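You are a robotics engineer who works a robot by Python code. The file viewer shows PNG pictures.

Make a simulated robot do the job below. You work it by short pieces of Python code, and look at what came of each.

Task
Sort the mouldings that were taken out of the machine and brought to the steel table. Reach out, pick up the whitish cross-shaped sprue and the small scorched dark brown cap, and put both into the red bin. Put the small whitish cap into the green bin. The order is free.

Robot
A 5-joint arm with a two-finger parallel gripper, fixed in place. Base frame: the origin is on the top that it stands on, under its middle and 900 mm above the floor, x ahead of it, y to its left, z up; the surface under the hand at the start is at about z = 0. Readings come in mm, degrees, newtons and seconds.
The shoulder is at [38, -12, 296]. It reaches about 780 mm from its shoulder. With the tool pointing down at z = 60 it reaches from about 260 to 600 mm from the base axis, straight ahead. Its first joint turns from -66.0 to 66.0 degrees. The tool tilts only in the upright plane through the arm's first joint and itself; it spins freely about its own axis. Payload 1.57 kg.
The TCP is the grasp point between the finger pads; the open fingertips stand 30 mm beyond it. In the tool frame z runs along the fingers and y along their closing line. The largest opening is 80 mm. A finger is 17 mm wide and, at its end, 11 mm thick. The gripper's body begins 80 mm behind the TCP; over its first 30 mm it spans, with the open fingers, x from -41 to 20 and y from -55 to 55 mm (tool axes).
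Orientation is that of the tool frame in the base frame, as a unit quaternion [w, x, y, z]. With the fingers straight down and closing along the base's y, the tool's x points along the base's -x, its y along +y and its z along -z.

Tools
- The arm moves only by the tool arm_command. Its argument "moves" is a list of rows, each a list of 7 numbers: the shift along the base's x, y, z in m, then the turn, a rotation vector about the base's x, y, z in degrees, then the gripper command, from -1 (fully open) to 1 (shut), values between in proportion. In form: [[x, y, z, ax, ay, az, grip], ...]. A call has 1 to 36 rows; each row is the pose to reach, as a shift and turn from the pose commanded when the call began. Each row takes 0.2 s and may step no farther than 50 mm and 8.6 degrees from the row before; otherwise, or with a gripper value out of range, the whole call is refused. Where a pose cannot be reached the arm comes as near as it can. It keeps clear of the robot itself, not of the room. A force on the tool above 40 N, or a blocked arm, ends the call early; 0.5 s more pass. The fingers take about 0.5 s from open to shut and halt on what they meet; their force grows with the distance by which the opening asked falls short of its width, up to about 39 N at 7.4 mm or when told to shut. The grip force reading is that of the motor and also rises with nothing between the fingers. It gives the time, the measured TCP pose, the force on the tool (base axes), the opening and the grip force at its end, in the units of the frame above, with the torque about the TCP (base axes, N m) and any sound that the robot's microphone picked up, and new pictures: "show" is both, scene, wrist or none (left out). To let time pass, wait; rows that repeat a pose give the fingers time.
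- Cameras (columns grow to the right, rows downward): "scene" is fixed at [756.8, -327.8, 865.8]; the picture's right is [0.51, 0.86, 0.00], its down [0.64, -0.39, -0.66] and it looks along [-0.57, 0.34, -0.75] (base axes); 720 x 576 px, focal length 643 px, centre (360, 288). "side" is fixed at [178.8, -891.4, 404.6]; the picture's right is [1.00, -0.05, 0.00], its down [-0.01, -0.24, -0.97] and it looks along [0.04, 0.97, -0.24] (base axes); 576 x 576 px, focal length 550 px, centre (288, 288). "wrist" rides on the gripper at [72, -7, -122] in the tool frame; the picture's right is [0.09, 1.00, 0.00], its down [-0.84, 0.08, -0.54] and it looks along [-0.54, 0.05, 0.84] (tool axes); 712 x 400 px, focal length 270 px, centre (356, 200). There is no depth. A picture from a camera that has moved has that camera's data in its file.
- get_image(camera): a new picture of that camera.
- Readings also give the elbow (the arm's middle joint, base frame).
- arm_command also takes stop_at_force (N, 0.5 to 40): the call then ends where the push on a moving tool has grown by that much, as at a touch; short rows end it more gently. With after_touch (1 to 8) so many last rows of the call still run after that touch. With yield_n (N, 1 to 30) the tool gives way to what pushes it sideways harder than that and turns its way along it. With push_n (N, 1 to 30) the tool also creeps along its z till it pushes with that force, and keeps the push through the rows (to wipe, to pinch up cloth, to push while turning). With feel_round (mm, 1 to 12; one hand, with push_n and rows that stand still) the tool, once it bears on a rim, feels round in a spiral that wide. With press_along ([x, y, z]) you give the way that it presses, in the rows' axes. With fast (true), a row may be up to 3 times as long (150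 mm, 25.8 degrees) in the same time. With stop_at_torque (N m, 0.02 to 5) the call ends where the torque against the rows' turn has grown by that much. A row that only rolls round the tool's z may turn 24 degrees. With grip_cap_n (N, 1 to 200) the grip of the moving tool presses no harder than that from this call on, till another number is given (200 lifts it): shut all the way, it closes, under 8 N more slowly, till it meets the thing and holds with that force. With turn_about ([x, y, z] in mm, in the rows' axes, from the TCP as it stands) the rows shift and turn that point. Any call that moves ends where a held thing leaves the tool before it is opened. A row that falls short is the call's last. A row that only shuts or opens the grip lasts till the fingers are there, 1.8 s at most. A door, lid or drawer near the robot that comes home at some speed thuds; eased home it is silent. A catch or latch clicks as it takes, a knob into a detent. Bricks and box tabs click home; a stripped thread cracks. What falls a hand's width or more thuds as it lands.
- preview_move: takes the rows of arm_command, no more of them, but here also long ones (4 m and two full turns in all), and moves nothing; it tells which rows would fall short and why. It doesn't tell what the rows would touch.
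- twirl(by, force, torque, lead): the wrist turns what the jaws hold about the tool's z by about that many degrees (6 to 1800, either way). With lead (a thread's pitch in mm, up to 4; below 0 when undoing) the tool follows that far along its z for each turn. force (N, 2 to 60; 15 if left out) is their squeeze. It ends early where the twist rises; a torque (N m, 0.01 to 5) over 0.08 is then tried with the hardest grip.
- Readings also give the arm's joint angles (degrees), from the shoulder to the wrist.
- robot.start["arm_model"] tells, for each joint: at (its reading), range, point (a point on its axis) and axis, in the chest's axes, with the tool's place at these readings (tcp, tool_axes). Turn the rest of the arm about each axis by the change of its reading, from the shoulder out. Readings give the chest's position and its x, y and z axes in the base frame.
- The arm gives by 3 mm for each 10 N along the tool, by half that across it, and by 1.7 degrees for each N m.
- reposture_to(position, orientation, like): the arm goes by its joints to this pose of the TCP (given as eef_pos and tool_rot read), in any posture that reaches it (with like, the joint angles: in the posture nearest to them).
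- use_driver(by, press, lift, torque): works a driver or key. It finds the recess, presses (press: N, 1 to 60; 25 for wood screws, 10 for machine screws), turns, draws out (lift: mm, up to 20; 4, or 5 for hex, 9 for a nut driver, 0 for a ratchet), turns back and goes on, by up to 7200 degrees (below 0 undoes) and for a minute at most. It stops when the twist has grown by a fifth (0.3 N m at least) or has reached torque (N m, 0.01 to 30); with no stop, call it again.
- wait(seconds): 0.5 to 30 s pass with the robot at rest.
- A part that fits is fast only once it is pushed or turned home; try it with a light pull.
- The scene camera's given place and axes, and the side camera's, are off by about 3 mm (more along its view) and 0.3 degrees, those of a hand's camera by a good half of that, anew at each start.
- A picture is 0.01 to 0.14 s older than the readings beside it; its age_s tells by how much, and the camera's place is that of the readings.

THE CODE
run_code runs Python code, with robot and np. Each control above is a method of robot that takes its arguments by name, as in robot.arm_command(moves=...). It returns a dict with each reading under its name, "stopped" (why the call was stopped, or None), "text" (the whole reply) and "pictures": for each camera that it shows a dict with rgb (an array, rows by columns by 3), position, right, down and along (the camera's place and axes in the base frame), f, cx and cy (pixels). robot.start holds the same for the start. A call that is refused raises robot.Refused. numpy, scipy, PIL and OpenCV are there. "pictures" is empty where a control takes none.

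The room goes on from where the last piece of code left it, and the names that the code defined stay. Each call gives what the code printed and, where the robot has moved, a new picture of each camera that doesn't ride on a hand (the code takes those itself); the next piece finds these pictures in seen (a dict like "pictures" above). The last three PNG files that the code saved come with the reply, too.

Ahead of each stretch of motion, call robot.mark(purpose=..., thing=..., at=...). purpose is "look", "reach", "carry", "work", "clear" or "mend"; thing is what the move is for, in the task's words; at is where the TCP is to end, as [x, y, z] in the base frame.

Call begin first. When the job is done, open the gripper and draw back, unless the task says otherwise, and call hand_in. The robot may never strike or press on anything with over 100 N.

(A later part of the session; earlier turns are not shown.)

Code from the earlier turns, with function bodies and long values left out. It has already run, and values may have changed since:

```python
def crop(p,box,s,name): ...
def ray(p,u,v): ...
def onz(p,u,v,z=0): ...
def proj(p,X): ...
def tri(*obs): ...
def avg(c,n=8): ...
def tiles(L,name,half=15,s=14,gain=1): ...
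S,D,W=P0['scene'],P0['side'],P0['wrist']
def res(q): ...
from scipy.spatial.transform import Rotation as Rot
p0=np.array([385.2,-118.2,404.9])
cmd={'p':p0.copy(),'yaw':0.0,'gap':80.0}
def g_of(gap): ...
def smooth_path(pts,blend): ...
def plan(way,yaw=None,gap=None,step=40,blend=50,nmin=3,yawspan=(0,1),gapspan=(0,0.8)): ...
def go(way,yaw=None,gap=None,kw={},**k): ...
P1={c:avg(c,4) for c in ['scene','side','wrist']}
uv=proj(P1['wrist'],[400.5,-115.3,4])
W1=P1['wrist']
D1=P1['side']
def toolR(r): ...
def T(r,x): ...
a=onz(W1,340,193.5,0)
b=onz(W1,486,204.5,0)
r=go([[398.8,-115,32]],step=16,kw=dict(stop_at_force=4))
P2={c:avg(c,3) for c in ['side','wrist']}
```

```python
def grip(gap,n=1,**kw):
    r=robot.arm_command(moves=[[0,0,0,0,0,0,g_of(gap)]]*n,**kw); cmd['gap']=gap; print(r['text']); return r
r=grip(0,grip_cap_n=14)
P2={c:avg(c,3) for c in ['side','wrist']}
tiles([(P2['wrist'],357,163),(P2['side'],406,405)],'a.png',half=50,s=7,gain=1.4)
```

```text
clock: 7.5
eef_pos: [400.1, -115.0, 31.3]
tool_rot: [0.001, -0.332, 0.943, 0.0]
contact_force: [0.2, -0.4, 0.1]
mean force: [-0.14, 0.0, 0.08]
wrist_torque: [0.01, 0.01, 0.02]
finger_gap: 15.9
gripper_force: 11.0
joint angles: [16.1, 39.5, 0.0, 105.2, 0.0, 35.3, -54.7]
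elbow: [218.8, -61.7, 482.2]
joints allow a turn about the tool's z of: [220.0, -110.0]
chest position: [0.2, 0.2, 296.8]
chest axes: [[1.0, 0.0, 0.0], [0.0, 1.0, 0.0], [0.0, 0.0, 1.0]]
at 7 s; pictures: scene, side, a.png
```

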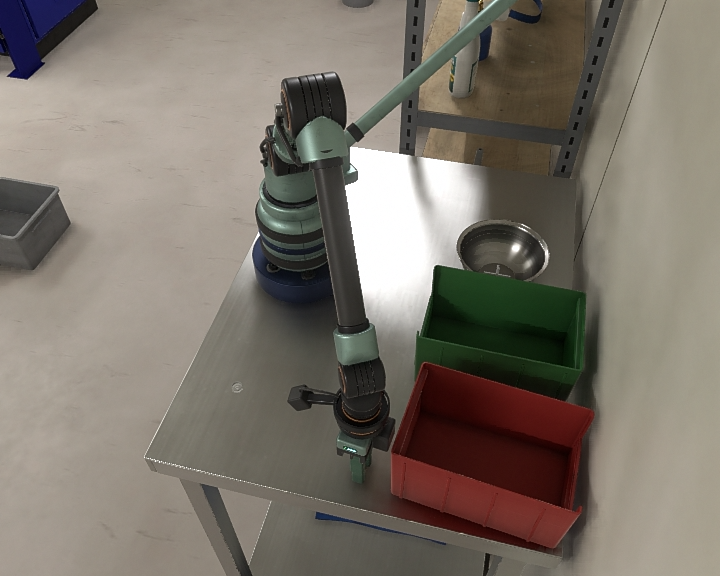

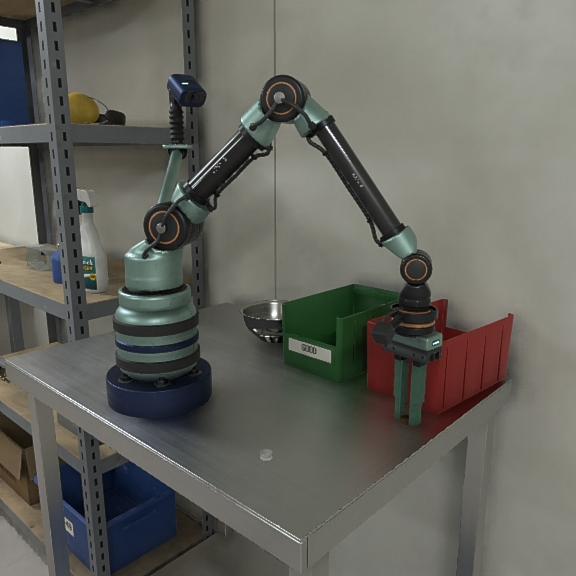

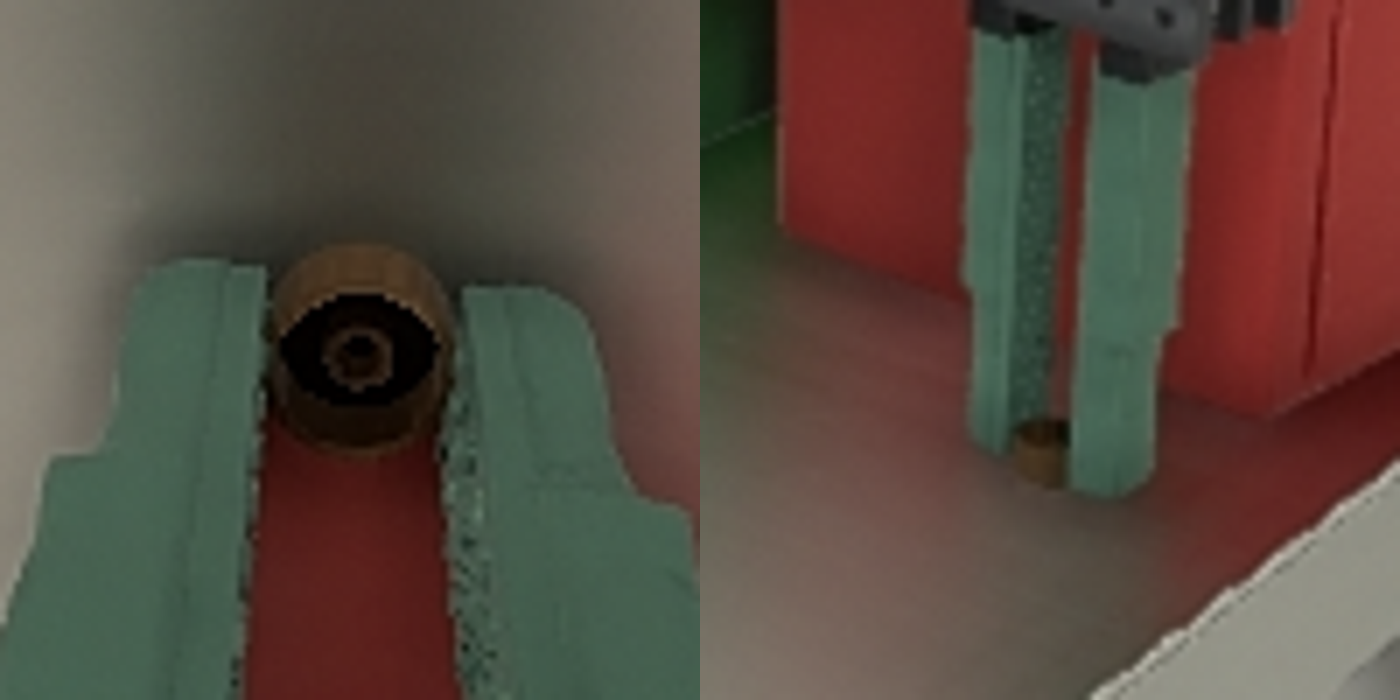

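```python
robot.mark(purpose='carry',thing='small scorched dark brown cap',at=[466,7,36])
way=[[396,-117,200],[466,7,200],[466,7,55]]
rows,X,Y,G=plan(way,blend=55,step=36);print(X.round())
r=go(way,blend=55,step=36)
P3={c:avg(c,3) for c in ['side','wrist']}
crop(P3['wrist'],(0,0,712,400),2,'w.png')
```

```text
[[ 399. -115.   38.]
 [ 398. -115.   55.]
 [ 398. -116.   84.]
 [ 397. -116.  118.]
 [ 397. -116.  153.]
 [ 402. -106.  184.]
 [ 417.  -80.  199.]
 [ 434.  -50.  200.]
 [ 451.  -20.  197.]
 [ 463.    2.  175.]
 [ 466.    7.  141.]
 [ 466.    7.  107.]
 [ 466.    7.   78.]
 [ 466.    7.   61.]
 [ 466.    7.   55.]]
15 rows; clock: 10.8
eef_pos: [467.5, 7.1, 55.0]
tool_rot: [0.001, -0.332, 0.943, 0.0]
contact_force: [-0.1, -0.1, 0.5]
wrist_torque: [-0.03, -0.02, -0.04]
finger_gap: 15.9
gripper_force: 11.5
joint angles: [-0.8, 43.7, 0.0, 91.0, 0.0, 45.3, -37.9]
elbow: [232.8, 3.9, 466.0]
joints allow a turn about the tool's z of: [210.0, -130.0]
chest position: [0.2, 0.2, 296.8]
chest axes: [[1.0, 0.0, 0.0], [0.0, 1.0, 0.0], [0.0, 0.0, 1.0]]
at 11 s; pictures: scene, side, w.png
```

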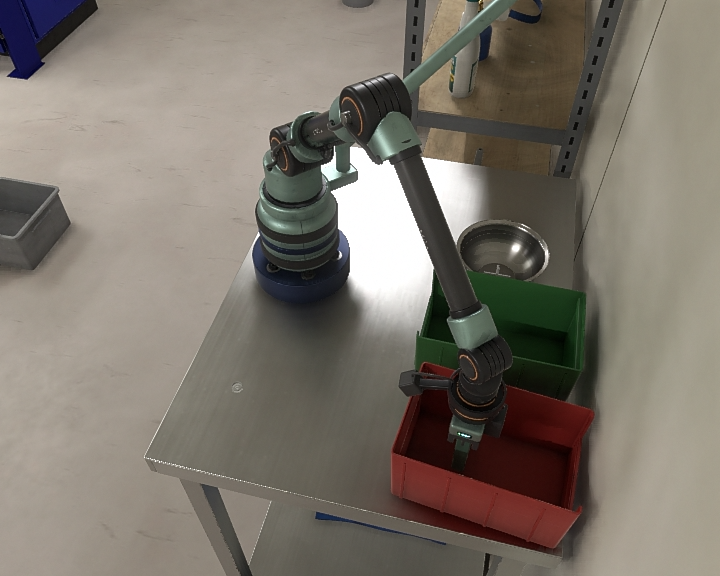

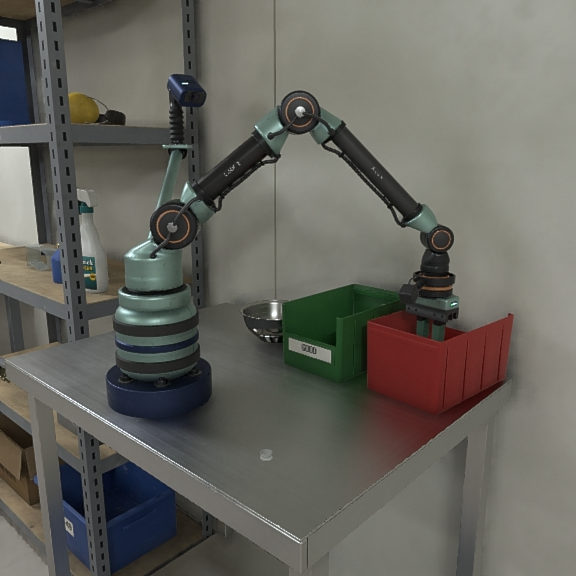

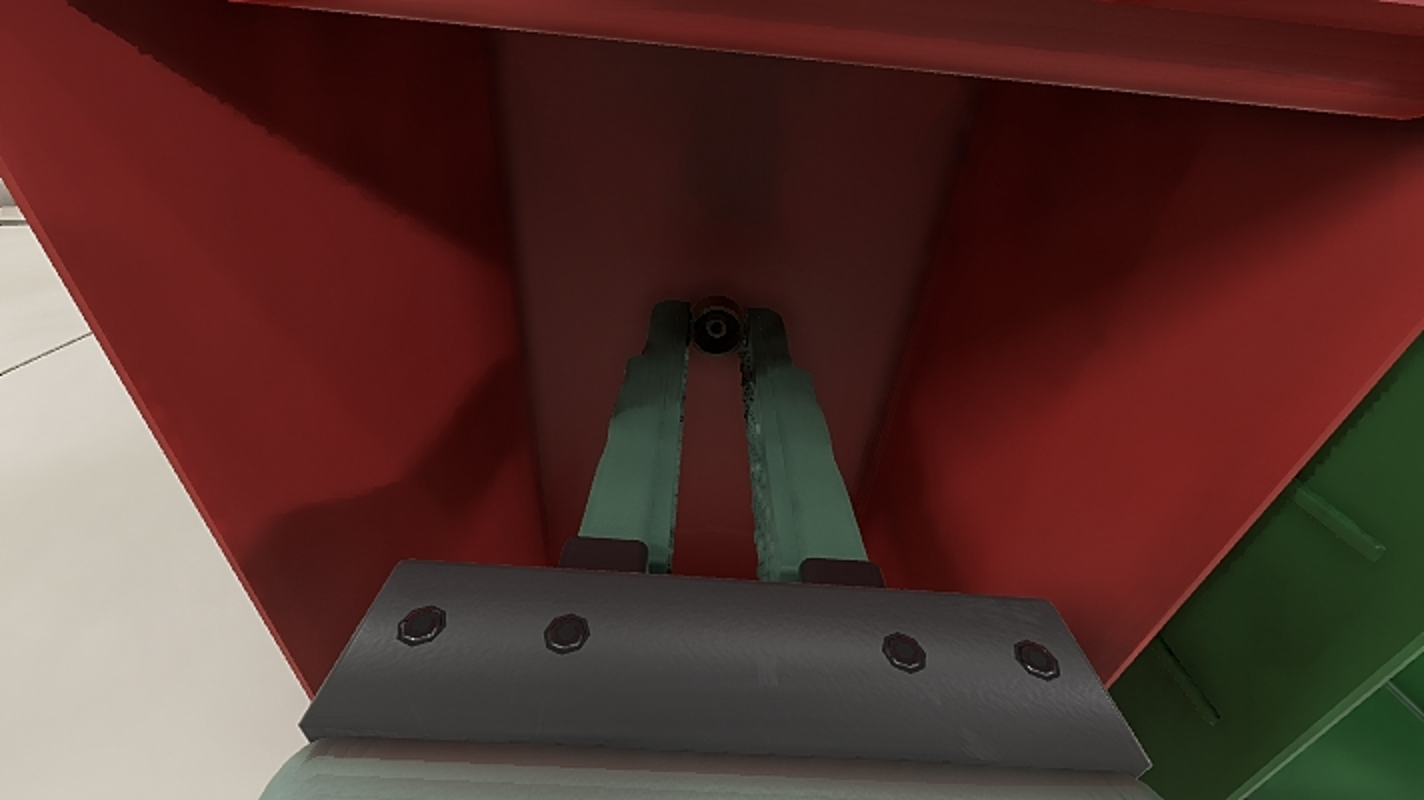

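```python
r=go([[466,7,36]],step=10,kw=dict(stop_at_force=3))
robot.mark(purpose='clear',thing='small scorched dark brown cap',at=[466,7,190])
r=grip(36)
P3={c:avg(c,3) for c in ['side','wrist']}
tiles([(P3['wrist'],357,163)],'a.png',half=70,s=6,gain=2)
```

```text
4 rows; clock: 12.2
eef_pos: [466.8, 8.5, 35.1]
tool_rot: [0.001, -0.332, 0.943, 0.0]
contact_force: [-0.1, 1.0, -0.8]
wrist_torque: [0.02, -0.02, -0.03]
finger_gap: 15.9
gripper_force: 11.1
joint angles: [-0.9, 46.4, 0.0, 90.9, 0.0, 42.8, -37.8]
elbow: [242.3, 2.6, 458.2]
joints allow a turn about the tool's z of: [210.0, -130.0]
chest position: [0.2, 0.2, 296.8]
chest axes: [[1.0, 0.0, 0.0], [0.0, 1.0, 0.0], [0.0, 0.0, 1.0]]
clock: 12.7
eef_pos: [466.9, 8.5, 35.1]
tool_rot: [0.001, -0.332, 0.943, 0.0]
contact_force: [-0.3, -0.9, -0.6]
mean force: [0.08, 0.05, 0.05]
wrist_torque: [0.03, 0.0, 0.01]
finger_gap: 35.8
gripper_force: 0.1
joint angles: [-0.9, 46.4, 0.0, 90.9, 0.0, 42.8, -37.8]
elbow: [242.3, 2.6, 458.2]
joints allow a turn about the tool's z of: [210.0, -130.0]
chest position: [0.2, 0.2, 296.8]
chest axes: [[1.0, 0.0, 0.0], [0.0, 1.0, 0.0], [0.0, 0.0, 1.0]]
at 13 s; pictures: scene, side, a.png
```

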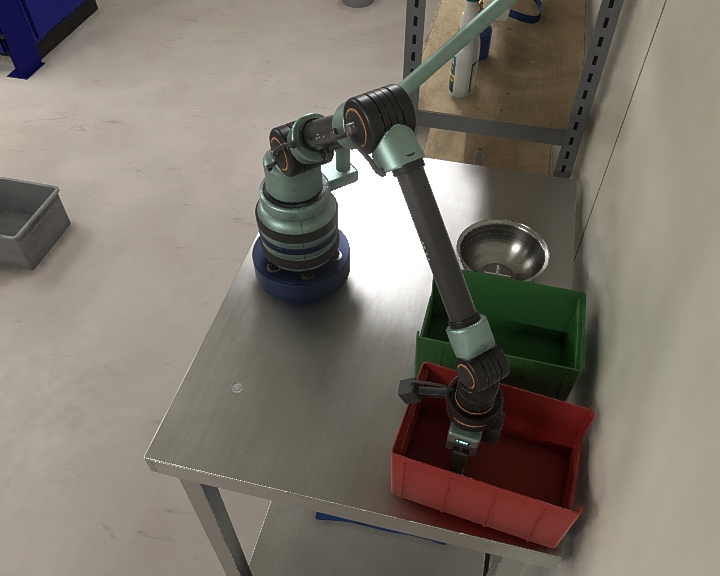

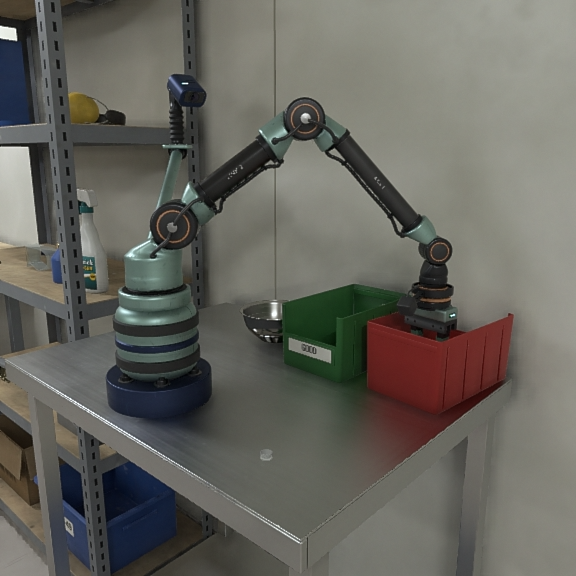

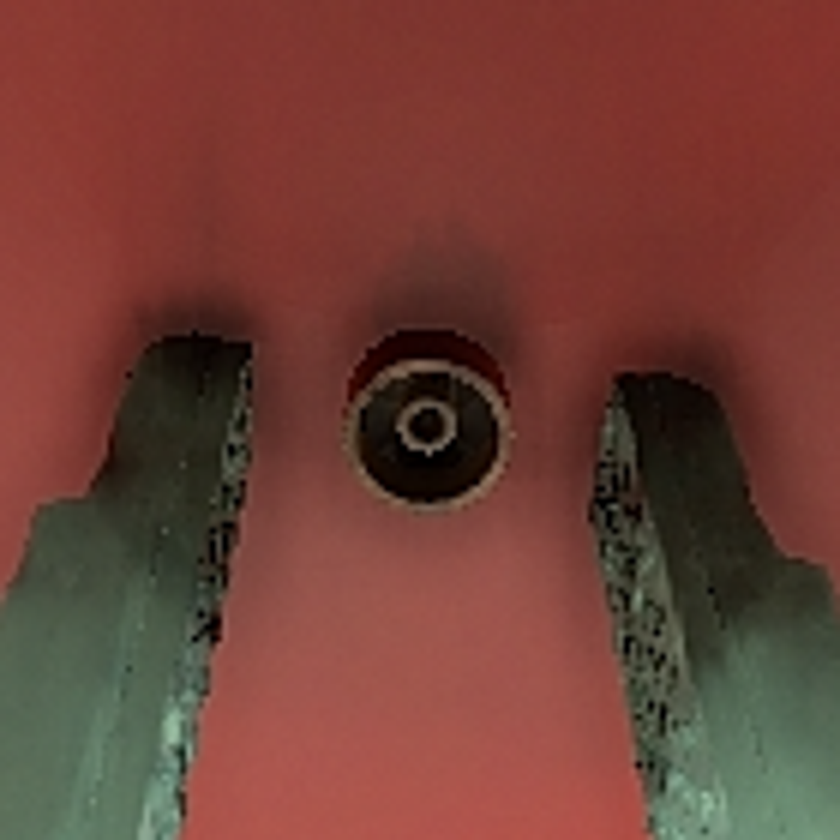

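```python
robot.mark(purpose='reach',thing='small whitish cap',at=[181,-211,32])
way=[[466,7,205],[370,-75,200],[181,-211,135],[181,-211,78]]
rows,X,Y,G=plan(way,blend=55,step=44);print(X.round())
r=go(way,blend=55,step=44)
P4={c:avg(c,4) for c in ['side','wrist']}
crop(P4['wrist'],(0,0,712,400),2,'w.png')
uv=proj(P4['wrist'],[181,-211,4]);print(uv)
tiles([(P4['wrist'],*uv)],'a.png',half=50,s=9)
```

```text
[[ 466.    7.   43.]
 [ 466.    7.   65.]
 [ 466.    7.  100.]
 [ 466.    7.  143.]
 [ 459.    1.  184.]
 [ 431.  -23.  203.]
 [ 399.  -50.  201.]
 [ 366.  -77.  196.]
 [ 332. -102.  187.]
 [ 299. -126.  175.]
 [ 265. -151.  164.]
 [ 232. -175.  152.]
 [ 200. -197.  135.]
 [ 184. -209.  106.]
 [ 181. -211.   85.]
 [ 181. -211.   78.]]
16 rows; clock: 16.4
eef_pos: [181.1, -210.6, 77.5]
tool_rot: [0.001, -0.332, 0.943, 0.0]
contact_force: [0.1, 0.4, 0.2]
wrist_torque: [0.03, 0.01, -0.03]
finger_gap: 35.8
gripper_force: 0.1
joint angles: [49.1, 10.3, 0.0, 140.5, 0.0, 29.2, -87.8]
elbow: [71.2, -84.6, 546.2]
joints allow a turn about the tool's z of: [260.0, -80.0]
chest position: [0.2, 0.2, 296.8]
chest axes: [[1.0, 0.0, 0.0], [0.0, 1.0, 0.0], [0.0, 0.0, 1.0]]
[356.43656444 137.42223817]
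at 16 s; pictures: scene, side, w.png, a.png
```

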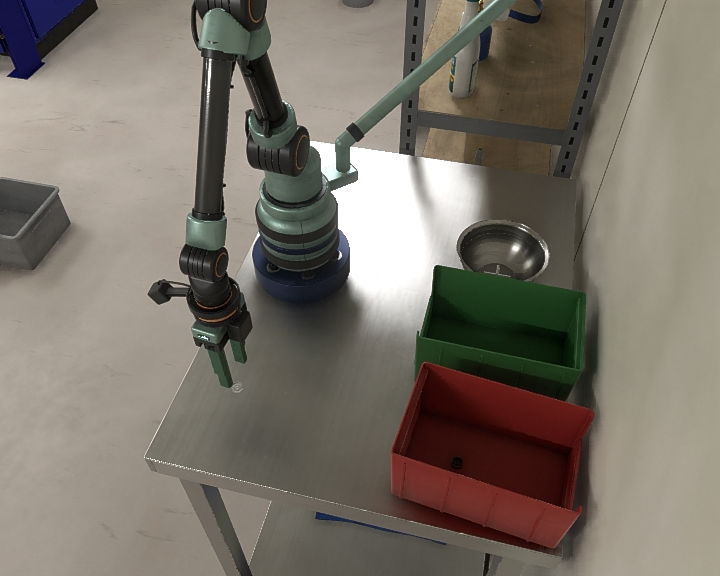

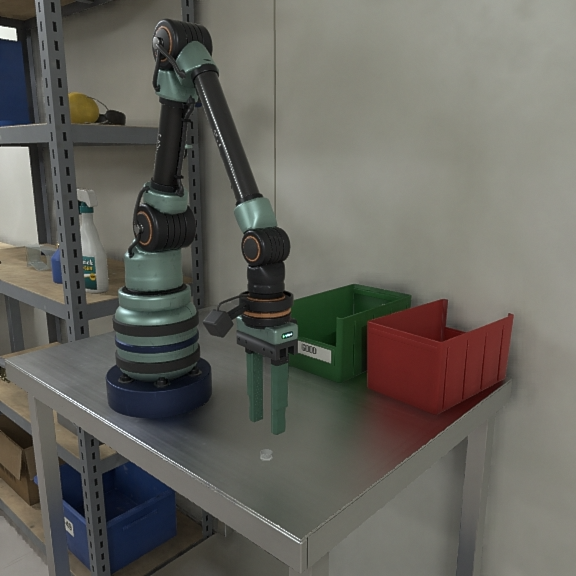

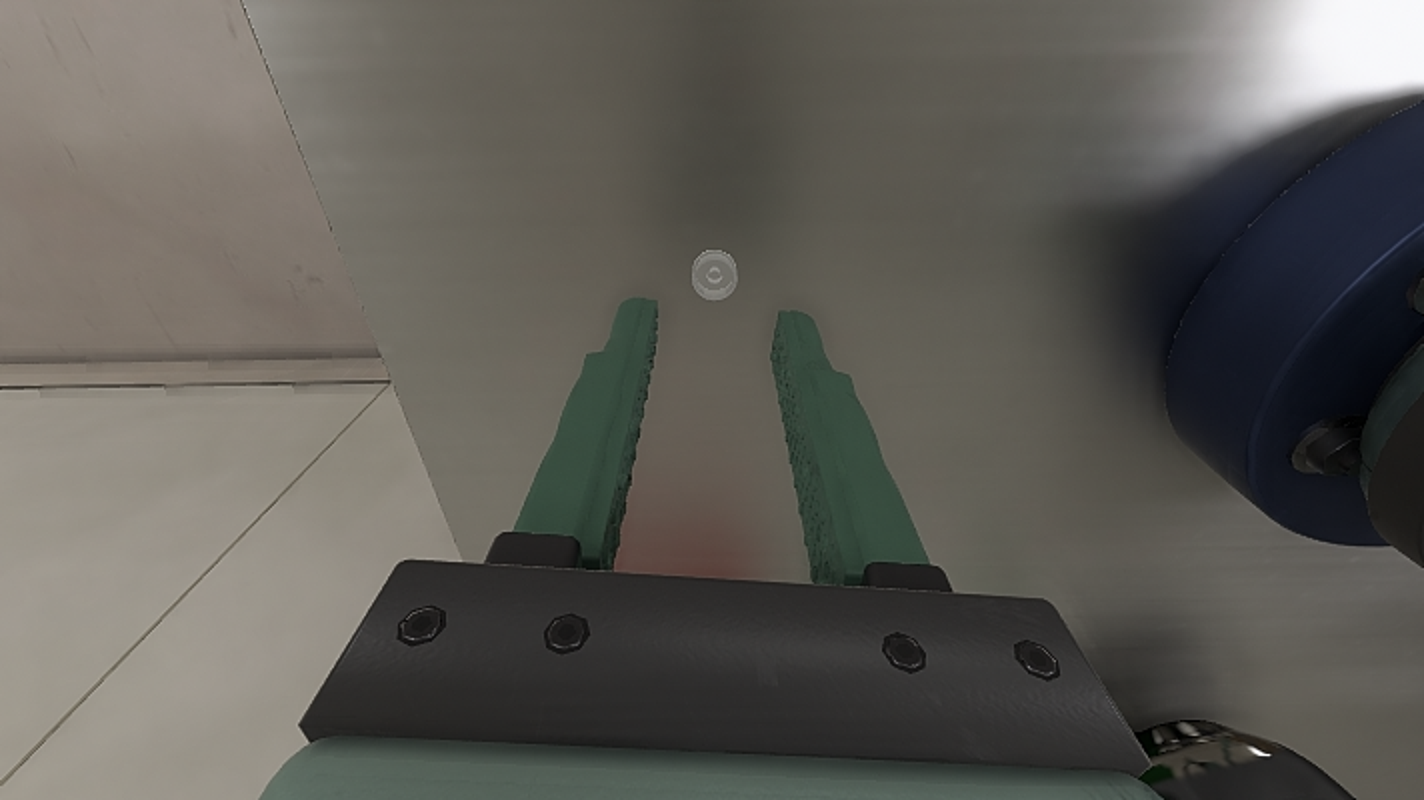

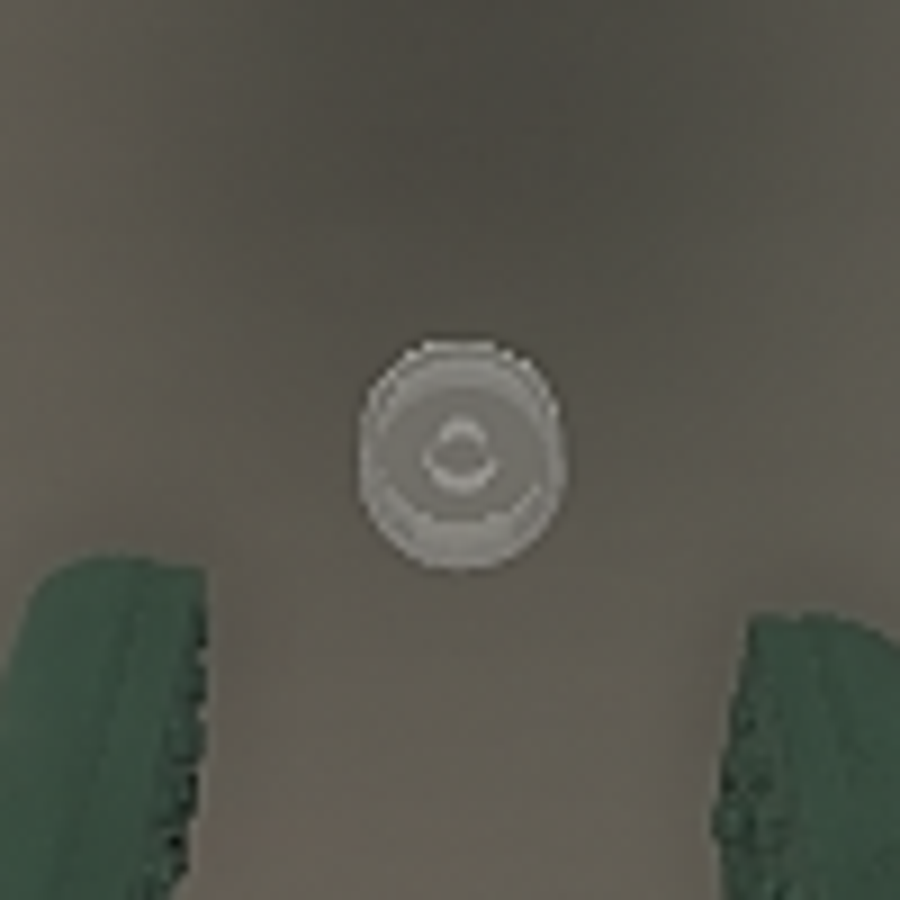

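```python
c=onz(P4['wrist'],306+463/9-0.8,87+456/9,3);print(c)
r=go([[c[0],c[1],31.8]],step=16,kw=dict(stop_at_force=4))
if not r['stopped']:
    r=grip(0,grip_cap_n=14)
P5={c:avg(c,3) for c in ['side','wrist']}
tiles([(P5['wrist'],357,163),(P5['side'],266,440)],'a.png',half=50,s=7,gain=1.4)
```

```text
[ 181.28573122 -210.49613579    3.        ]
6 rows; clock: 18.8
eef_pos: [182.0, -212.0, 31.8]
tool_rot: [0.001, -0.332, 0.943, 0.0]
contact_force: [-0.8, 0.3, 0.7]
wrist_torque: [-0.02, 0.03, -0.01]
finger_gap: 35.8
gripper_force: 0.0
joint angles: [49.2, 22.2, 0.0, 139.1, 0.0, 18.7, -87.9]
elbow: [103.4, -119.4, 527.8]
joints allow a turn about the tool's z of: [260.0, -80.0]
chest position: [0.2, 0.2, 296.8]
chest axes: [[1.0, 0.0, 0.0], [0.0, 1.0, 0.0], [0.0, 0.0, 1.0]]
clock: 20.6
eef_pos: [182.0, -212.0, 31.7]
tool_rot: [0.001, -0.332, 0.943, 0.0]
contact_force: [0.3, 0.7, 0.1]
mean force: [0.15, 0.09, -0.02]
wrist_torque: [-0.04, 0.04, -0.03]
finger_gap: 17.1
gripper_force: 12.1
joint angles: [49.2, 22.2, 0.0, 139.1, 0.0, 18.7, -87.9]
elbow: [103.4, -119.4, 527.8]
joints allow a turn about the tool's z of: [260.0, -80.0]
chest position: [0.2, 0.2, 296.8]
chest axes: [[1.0, 0.0, 0.0], [0.0, 1.0, 0.0], [0.0, 0.0, 1.0]]
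at 21 s; pictures: scene, side, a.png
```

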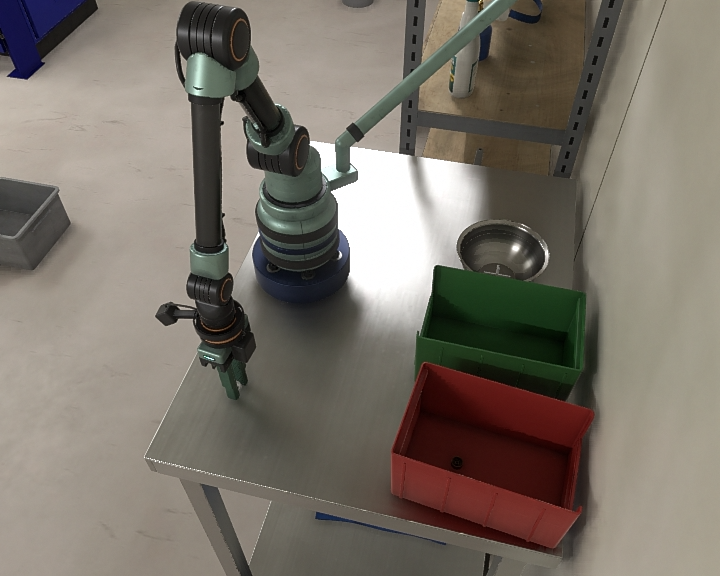

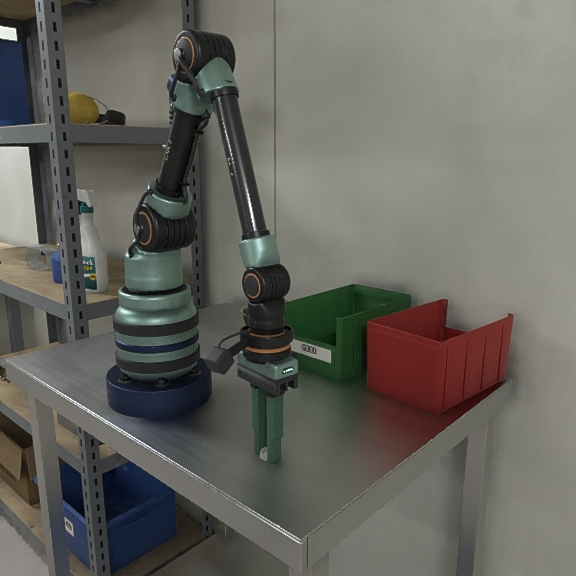

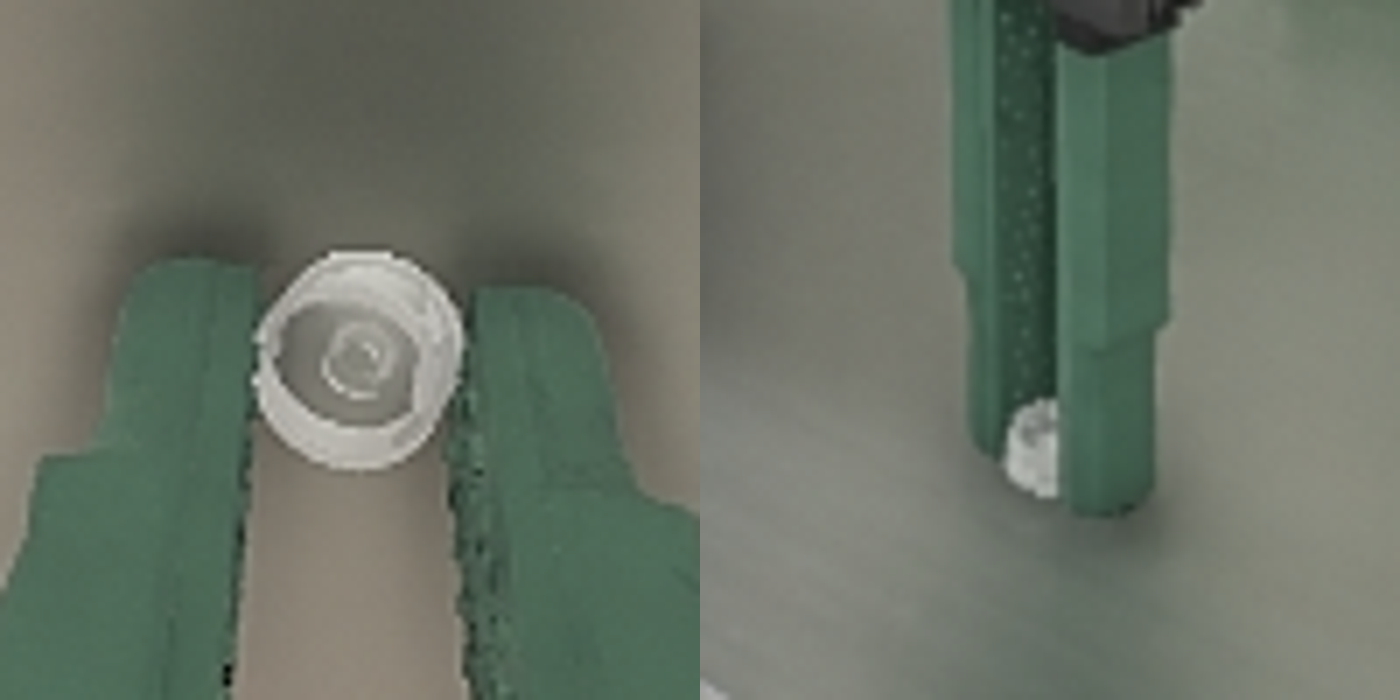

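```python
P6={c:avg(c,4) for c in ['side','wrist','scene']}
tiles([(P5['wrist'],358,164),(P6['wrist'],358,164)],'a.png',half=25,s=14,gain=1.2)
tiles([(P4['side'],266,453),(P5['side'],266,453),(P6['side'],266,453)],'b.png',half=18,s=13,gain=1.4)
print(robot.get_image(camera='wrist')['text'])
```

```text
taken
at 21 s; pictures: a.png, b.png
```

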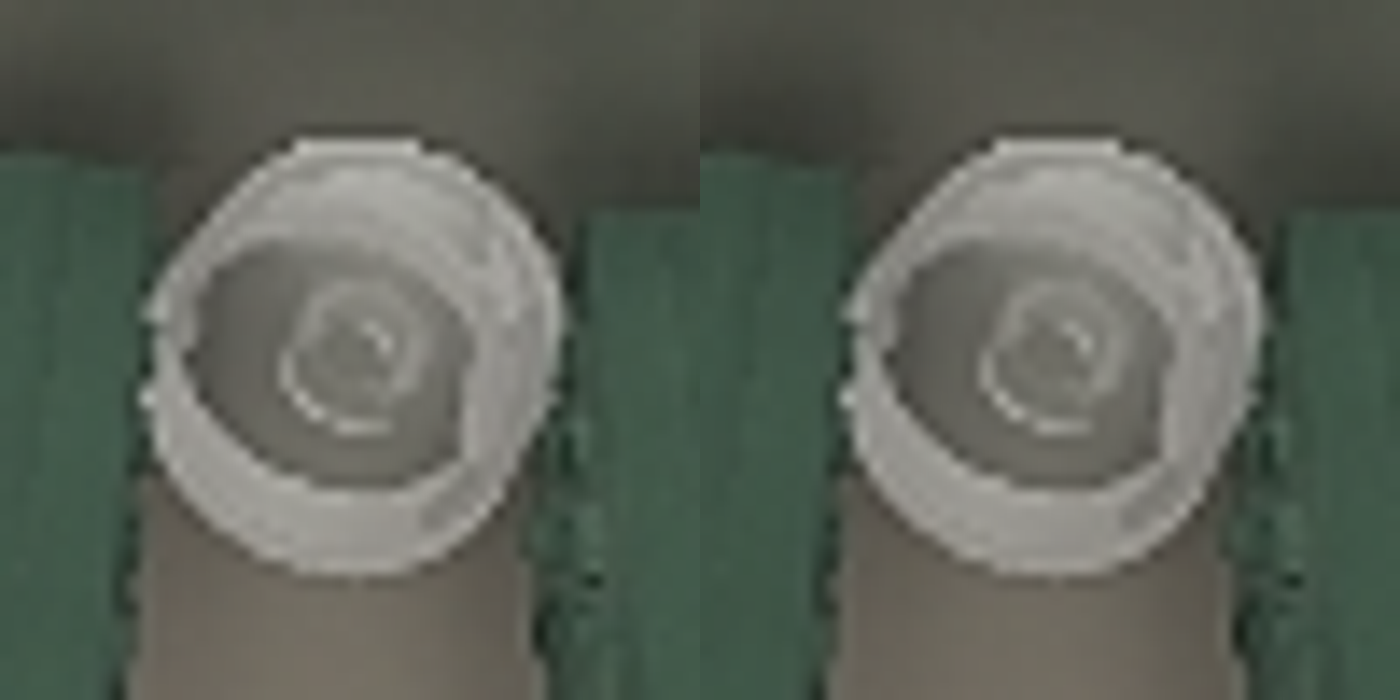

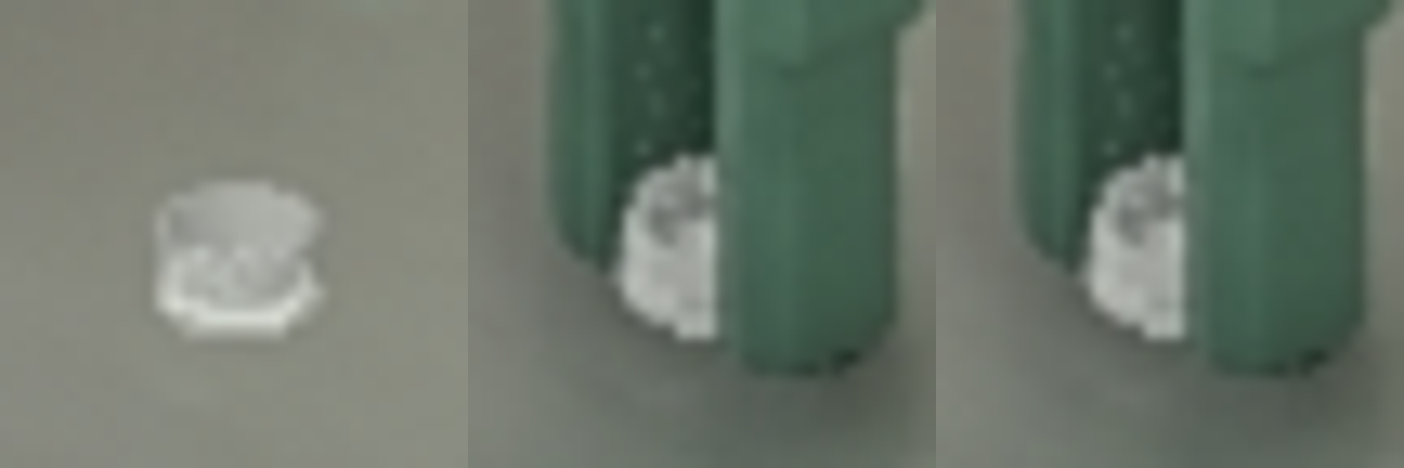

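```python
robot.mark(purpose='carry',thing='small whitish cap',at=[340,157,36])
way=[[182,-210,110],[280,-30,200],[340,157,200],[340,157,55]]
rows,X,Y,G=plan(way,yaw=44.7,blend=55,step=38);print(X.round())
r=go(way,yaw=44.7,blend=55,step=38,yawspan=(0.1,0.75))
P7={c:avg(c,3) for c in ['side','wrist']}
crop(P7['wrist'],(0,0,712,400),2,'w.png')
```

```text
[[ 181. -210.   38.]
 [ 182. -210.   56.]
 [ 184. -206.   85.]
 [ 193. -189.  115.]
 [ 208. -163.  134.]
 [ 223. -134.  148.]
 [ 239. -105.  162.]
 [ 255.  -76.  177.]
 [ 270.  -46.  189.]
 [ 284.  -14.  197.]
 [ 296.   19.  200.]
 [ 307.   53.  200.]
 [ 318.   88.  200.]
 [ 329.  122.  198.]
 [ 338.  149.  179.]
 [ 340.  157.  145.]
 [ 340.  157.  109.]
 [ 340.  157.   79.]
 [ 340.  157.   61.]
 [ 340.  157.   55.]]
20 rows; clock: 25.0
eef_pos: [341.9, 156.7, 53.5]
tool_rot: [0.0, -0.381, 0.925, 0.001]
contact_force: [-0.6, -0.2, 0.6]
wrist_torque: [-0.02, -0.02, 0.04]
finger_gap: 17.1
gripper_force: 12.7
joint angles: [-24.7, 29.8, 0.0, 116.7, 0.0, 33.4, -20.1]
elbow: [169.3, 82.3, 510.1]
joints allow a turn about the tool's z of: [190.0, -150.0]
chest position: [0.2, 0.2, 296.8]
chest axes: [[1.0, 0.0, 0.0], [0.0, 1.0, 0.0], [0.0, 0.0, 1.0]]
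at 25 s; pictures: scene, side, w.png
```

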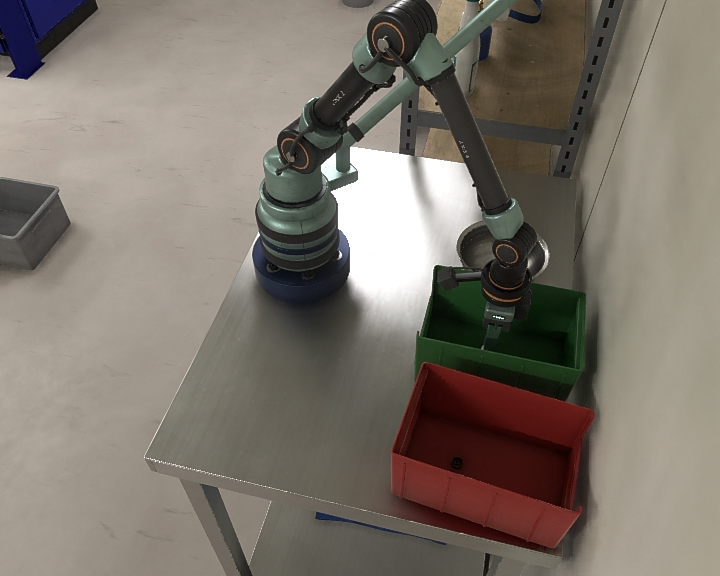

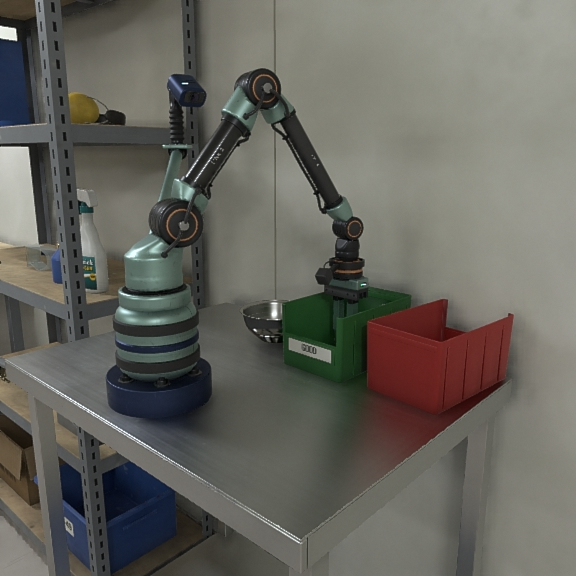

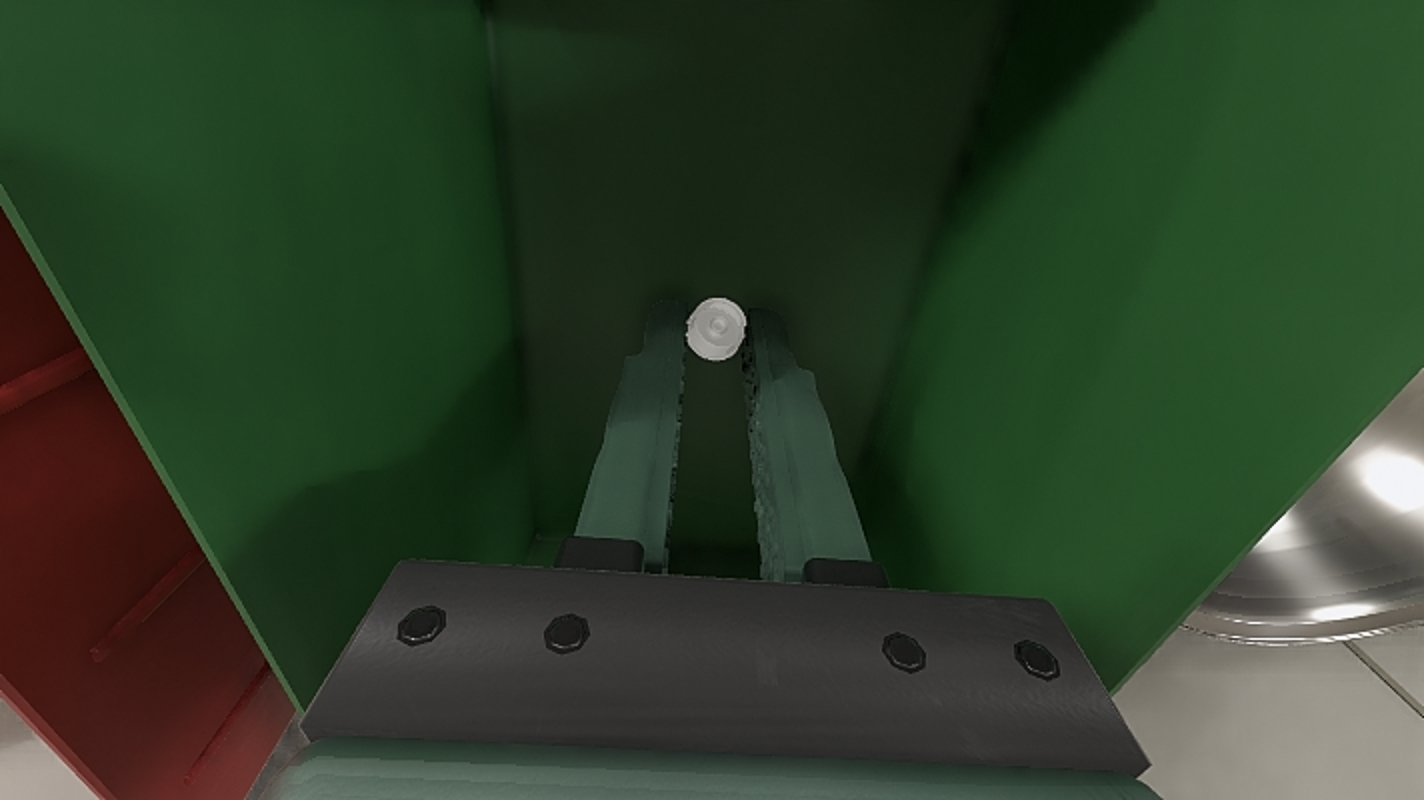

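```python
r=go([[340,157,36]],step=10,kw=dict(stop_at_force=3))
robot.mark(purpose='clear',thing='small whitish cap',at=[340,157,190])
r=grip(36)
P8={c:avg(c,3) for c in ['side','wrist']}
tiles([(P8['wrist'],357,163)],'a.png',half=70,s=6,gain=1.3)
crop(S,(478,255,520,285),24,'b.png')
```

```text
4 rows; clock: 26.2
eef_pos: [339.9, 156.5, 34.7]
tool_rot: [0.0, -0.381, 0.925, 0.001]
contact_force: [0.9, 0.0, 0.6]
wrist_torque: [0.02, 0.03, 0.0]
finger_gap: 17.1
gripper_force: 12.9
joint angles: [-24.7, 33.1, 0.0, 116.3, 0.0, 30.6, -20.1]
elbow: [182.1, 84.5, 497.6]
joints allow a turn about the tool's z of: [190.0, -150.0]
chest position: [0.2, 0.2, 296.8]
chest axes: [[1.0, 0.0, 0.0], [0.0, 1.0, 0.0], [0.0, 0.0, 1.0]]
clock: 26.8
eef_pos: [339.7, 155.8, 36.2]
tool_rot: [0.0, -0.381, 0.925, 0.001]
contact_force: [-0.1, -0.1, 0.9]
mean force: [0.13, -0.34, 0.0]
wrist_torque: [-0.03, 0.0, -0.01]
finger_gap: 36.1
gripper_force: 0.2
joint angles: [-24.8, 33.0, 0.0, 116.4, 0.0, 30.5, -20.0]
elbow: [182.1, 84.5, 497.6]
joints allow a turn about the tool's z of: [190.0, -150.0]
chest position: [0.2, 0.2, 296.8]
chest axes: [[1.0, 0.0, 0.0], [0.0, 1.0, 0.0], [0.0, 0.0, 1.0]]
at 27 s; pictures: scene, side, a.png, b.png
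```

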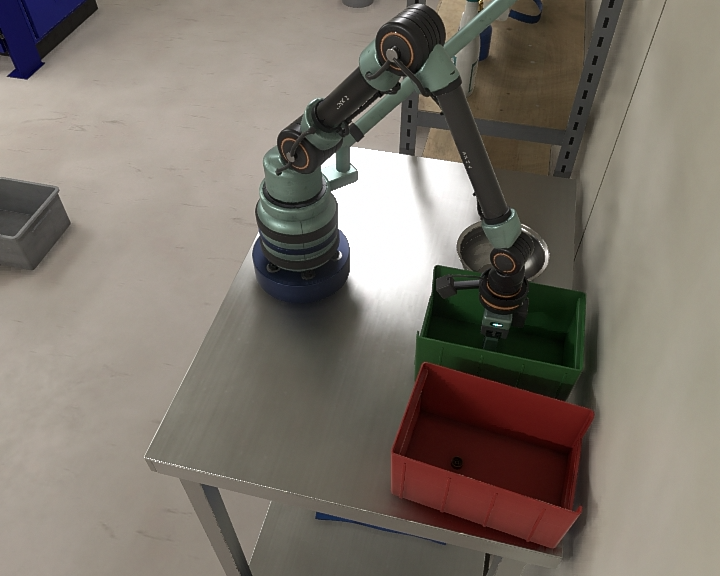

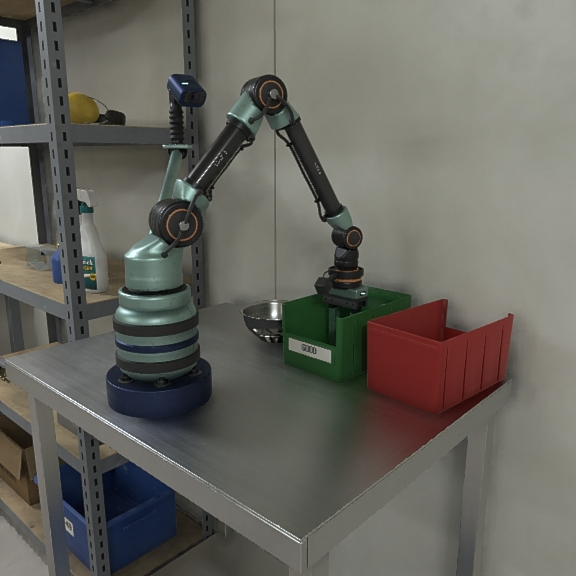

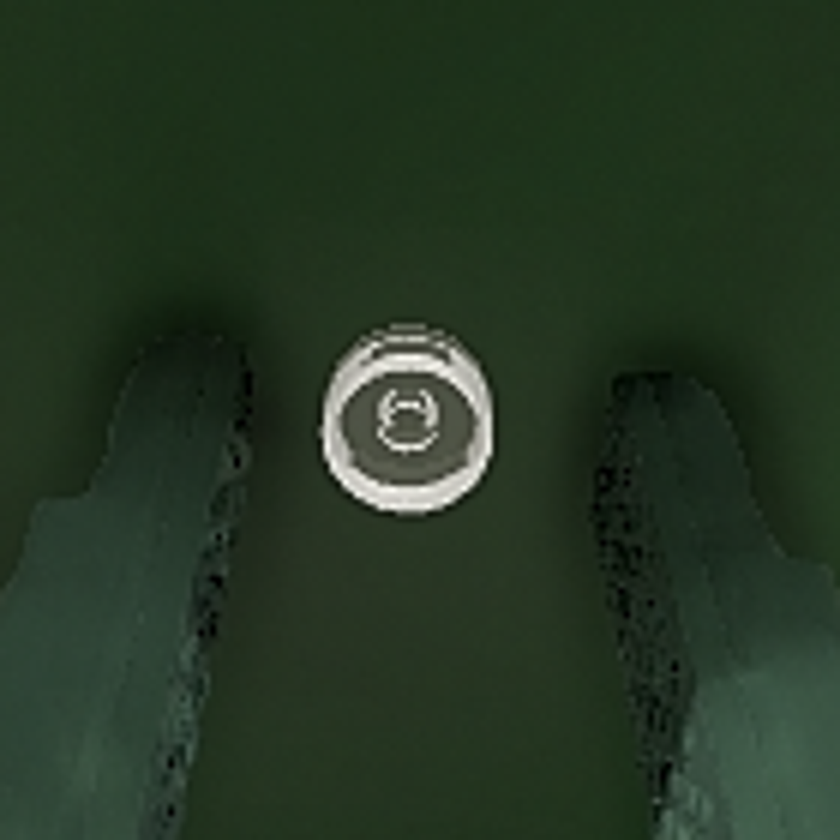

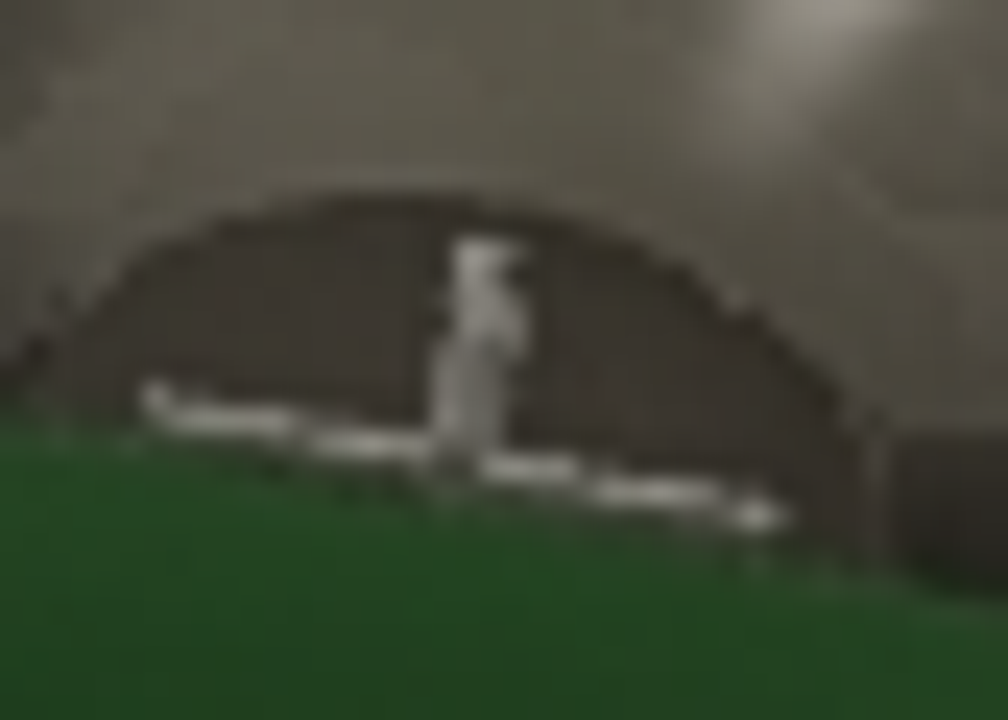

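```python
o,d1=ray(S,345,140);_,d2=ray(S,505,0);n=np.cross(d1,d2)
for uv in [(175,148),(166,195)]:
    o2,d=ray(D,*uv);t=((o-o2)@n)/(d@n);print((o2+t*d).round())
print(onz(S,343,178,0).round())
print('table edge at wall',onz(S,575,180,0).round(),onz(S,561,553,0).round())
crop(P4['side'],(100,0,330,330),3,'a.png')
crop(P8['side'],(100,0,330,330),3,'b.png')
```

```text
[-33. 503. 418.]
[-26. 301. 319.]
[-178.  192.   -0.]
table edge at wall [ 78. 607.   0.] [639.  51.   0.]
at 27 s; pictures: a.png, b.png
```

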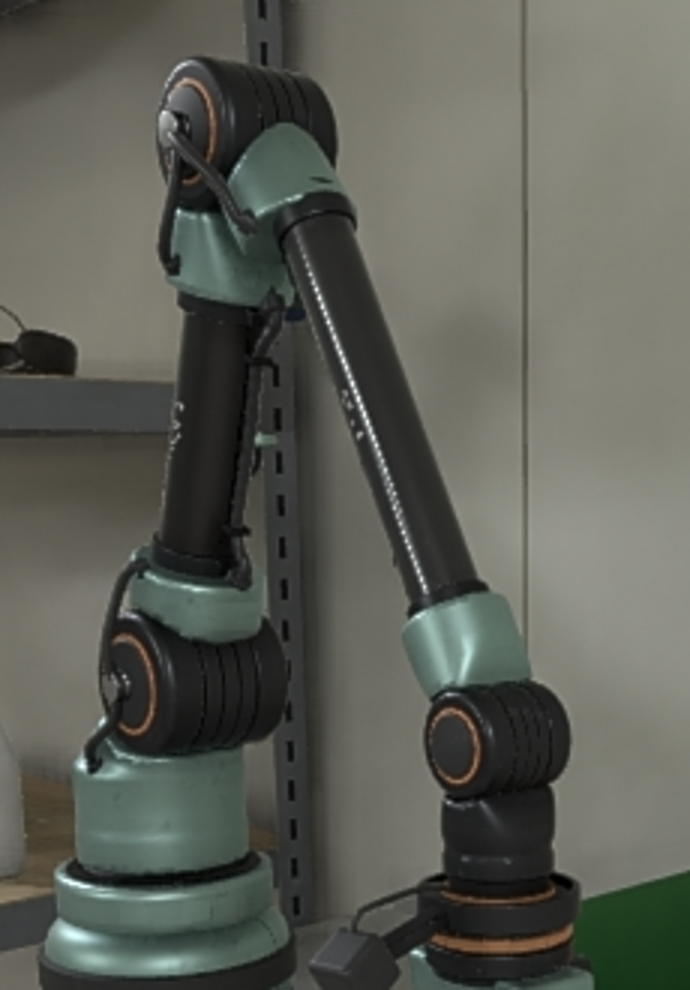

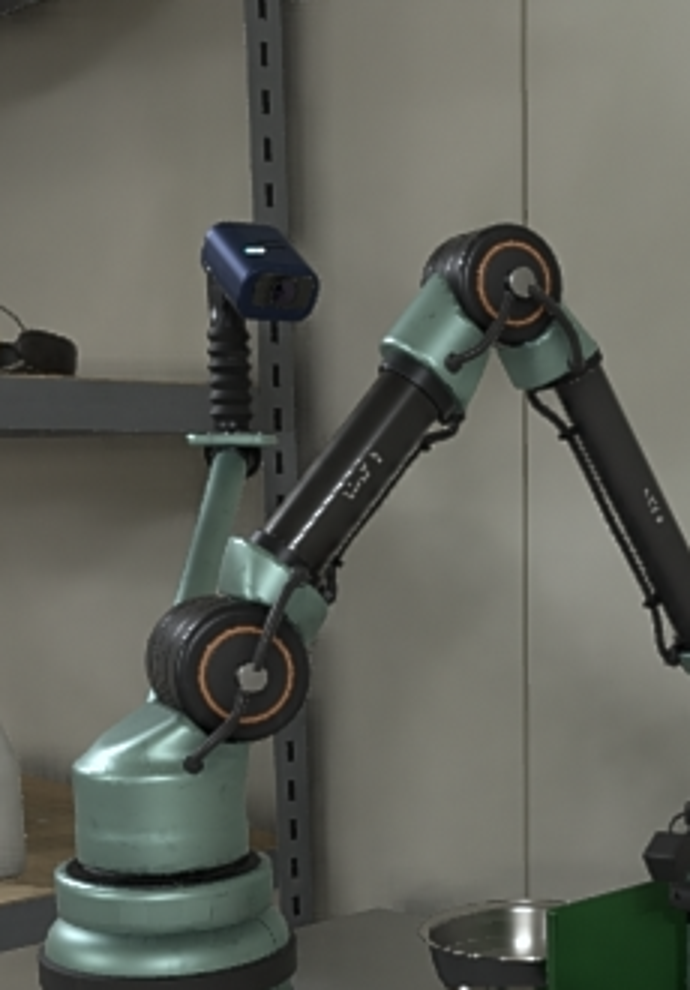

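```python
robot.mark(purpose='reach',thing='whitish cross-shaped sprue',at=[206,294,38])
way=[[340,157,205],[206,294,205],[206,294,85]]
rows,X,Y,G=plan(way,blend=55,step=42);print(X.round())
r=go(way,blend=55,step=42,gap=28,gapspan=(0.4,0.55))
P9={c:avg(c,6) for c in ['scene','wrist']}
crop(P9['wrist'],(0,0,712,400),2,'w.png')
uv=proj(P9['wrist'],[206,294,6]);print(uv)
tiles([(P9['wrist'],357,134)],'a.png',half=55,s=9)
```

```text
[[340. 157.  43.]
 [340. 157.  63.]
 [340. 157.  96.]
 [340. 157. 136.]
 [337. 160. 175.]
 [318. 180. 202.]
 [290. 208. 205.]
 [262. 237. 205.]
 [234. 265. 204.]
 [211. 288. 184.]
 [206. 294. 145.]
 [206. 294. 112.]
 [206. 294.  92.]
 [206. 294.  85.]]
14 rows; clock: 30.0
eef_pos: [207.1, 296.1, 84.0]
tool_rot: [-0.001, -0.381, 0.925, 0.0]
contact_force: [-0.3, -1.2, 0.8]
wrist_torque: [-0.02, 0.02, 0.02]
finger_gap: 26.7
gripper_force: 0.0
joint angles: [-55.0, 22.1, 0.0, 120.8, 0.0, 37.2, 10.2]
elbow: [92.7, 131.1, 524.3]
joints allow a turn about the tool's z of: [160.0, -180.0]
chest position: [0.2, 0.2, 296.8]
chest axes: [[1.0, 0.0, 0.0], [0.0, 1.0, 0.0], [0.0, 0.0, 1.0]]
[356.959098   136.09453559]
at 30 s; pictures: scene, side, w.png, a.png
```

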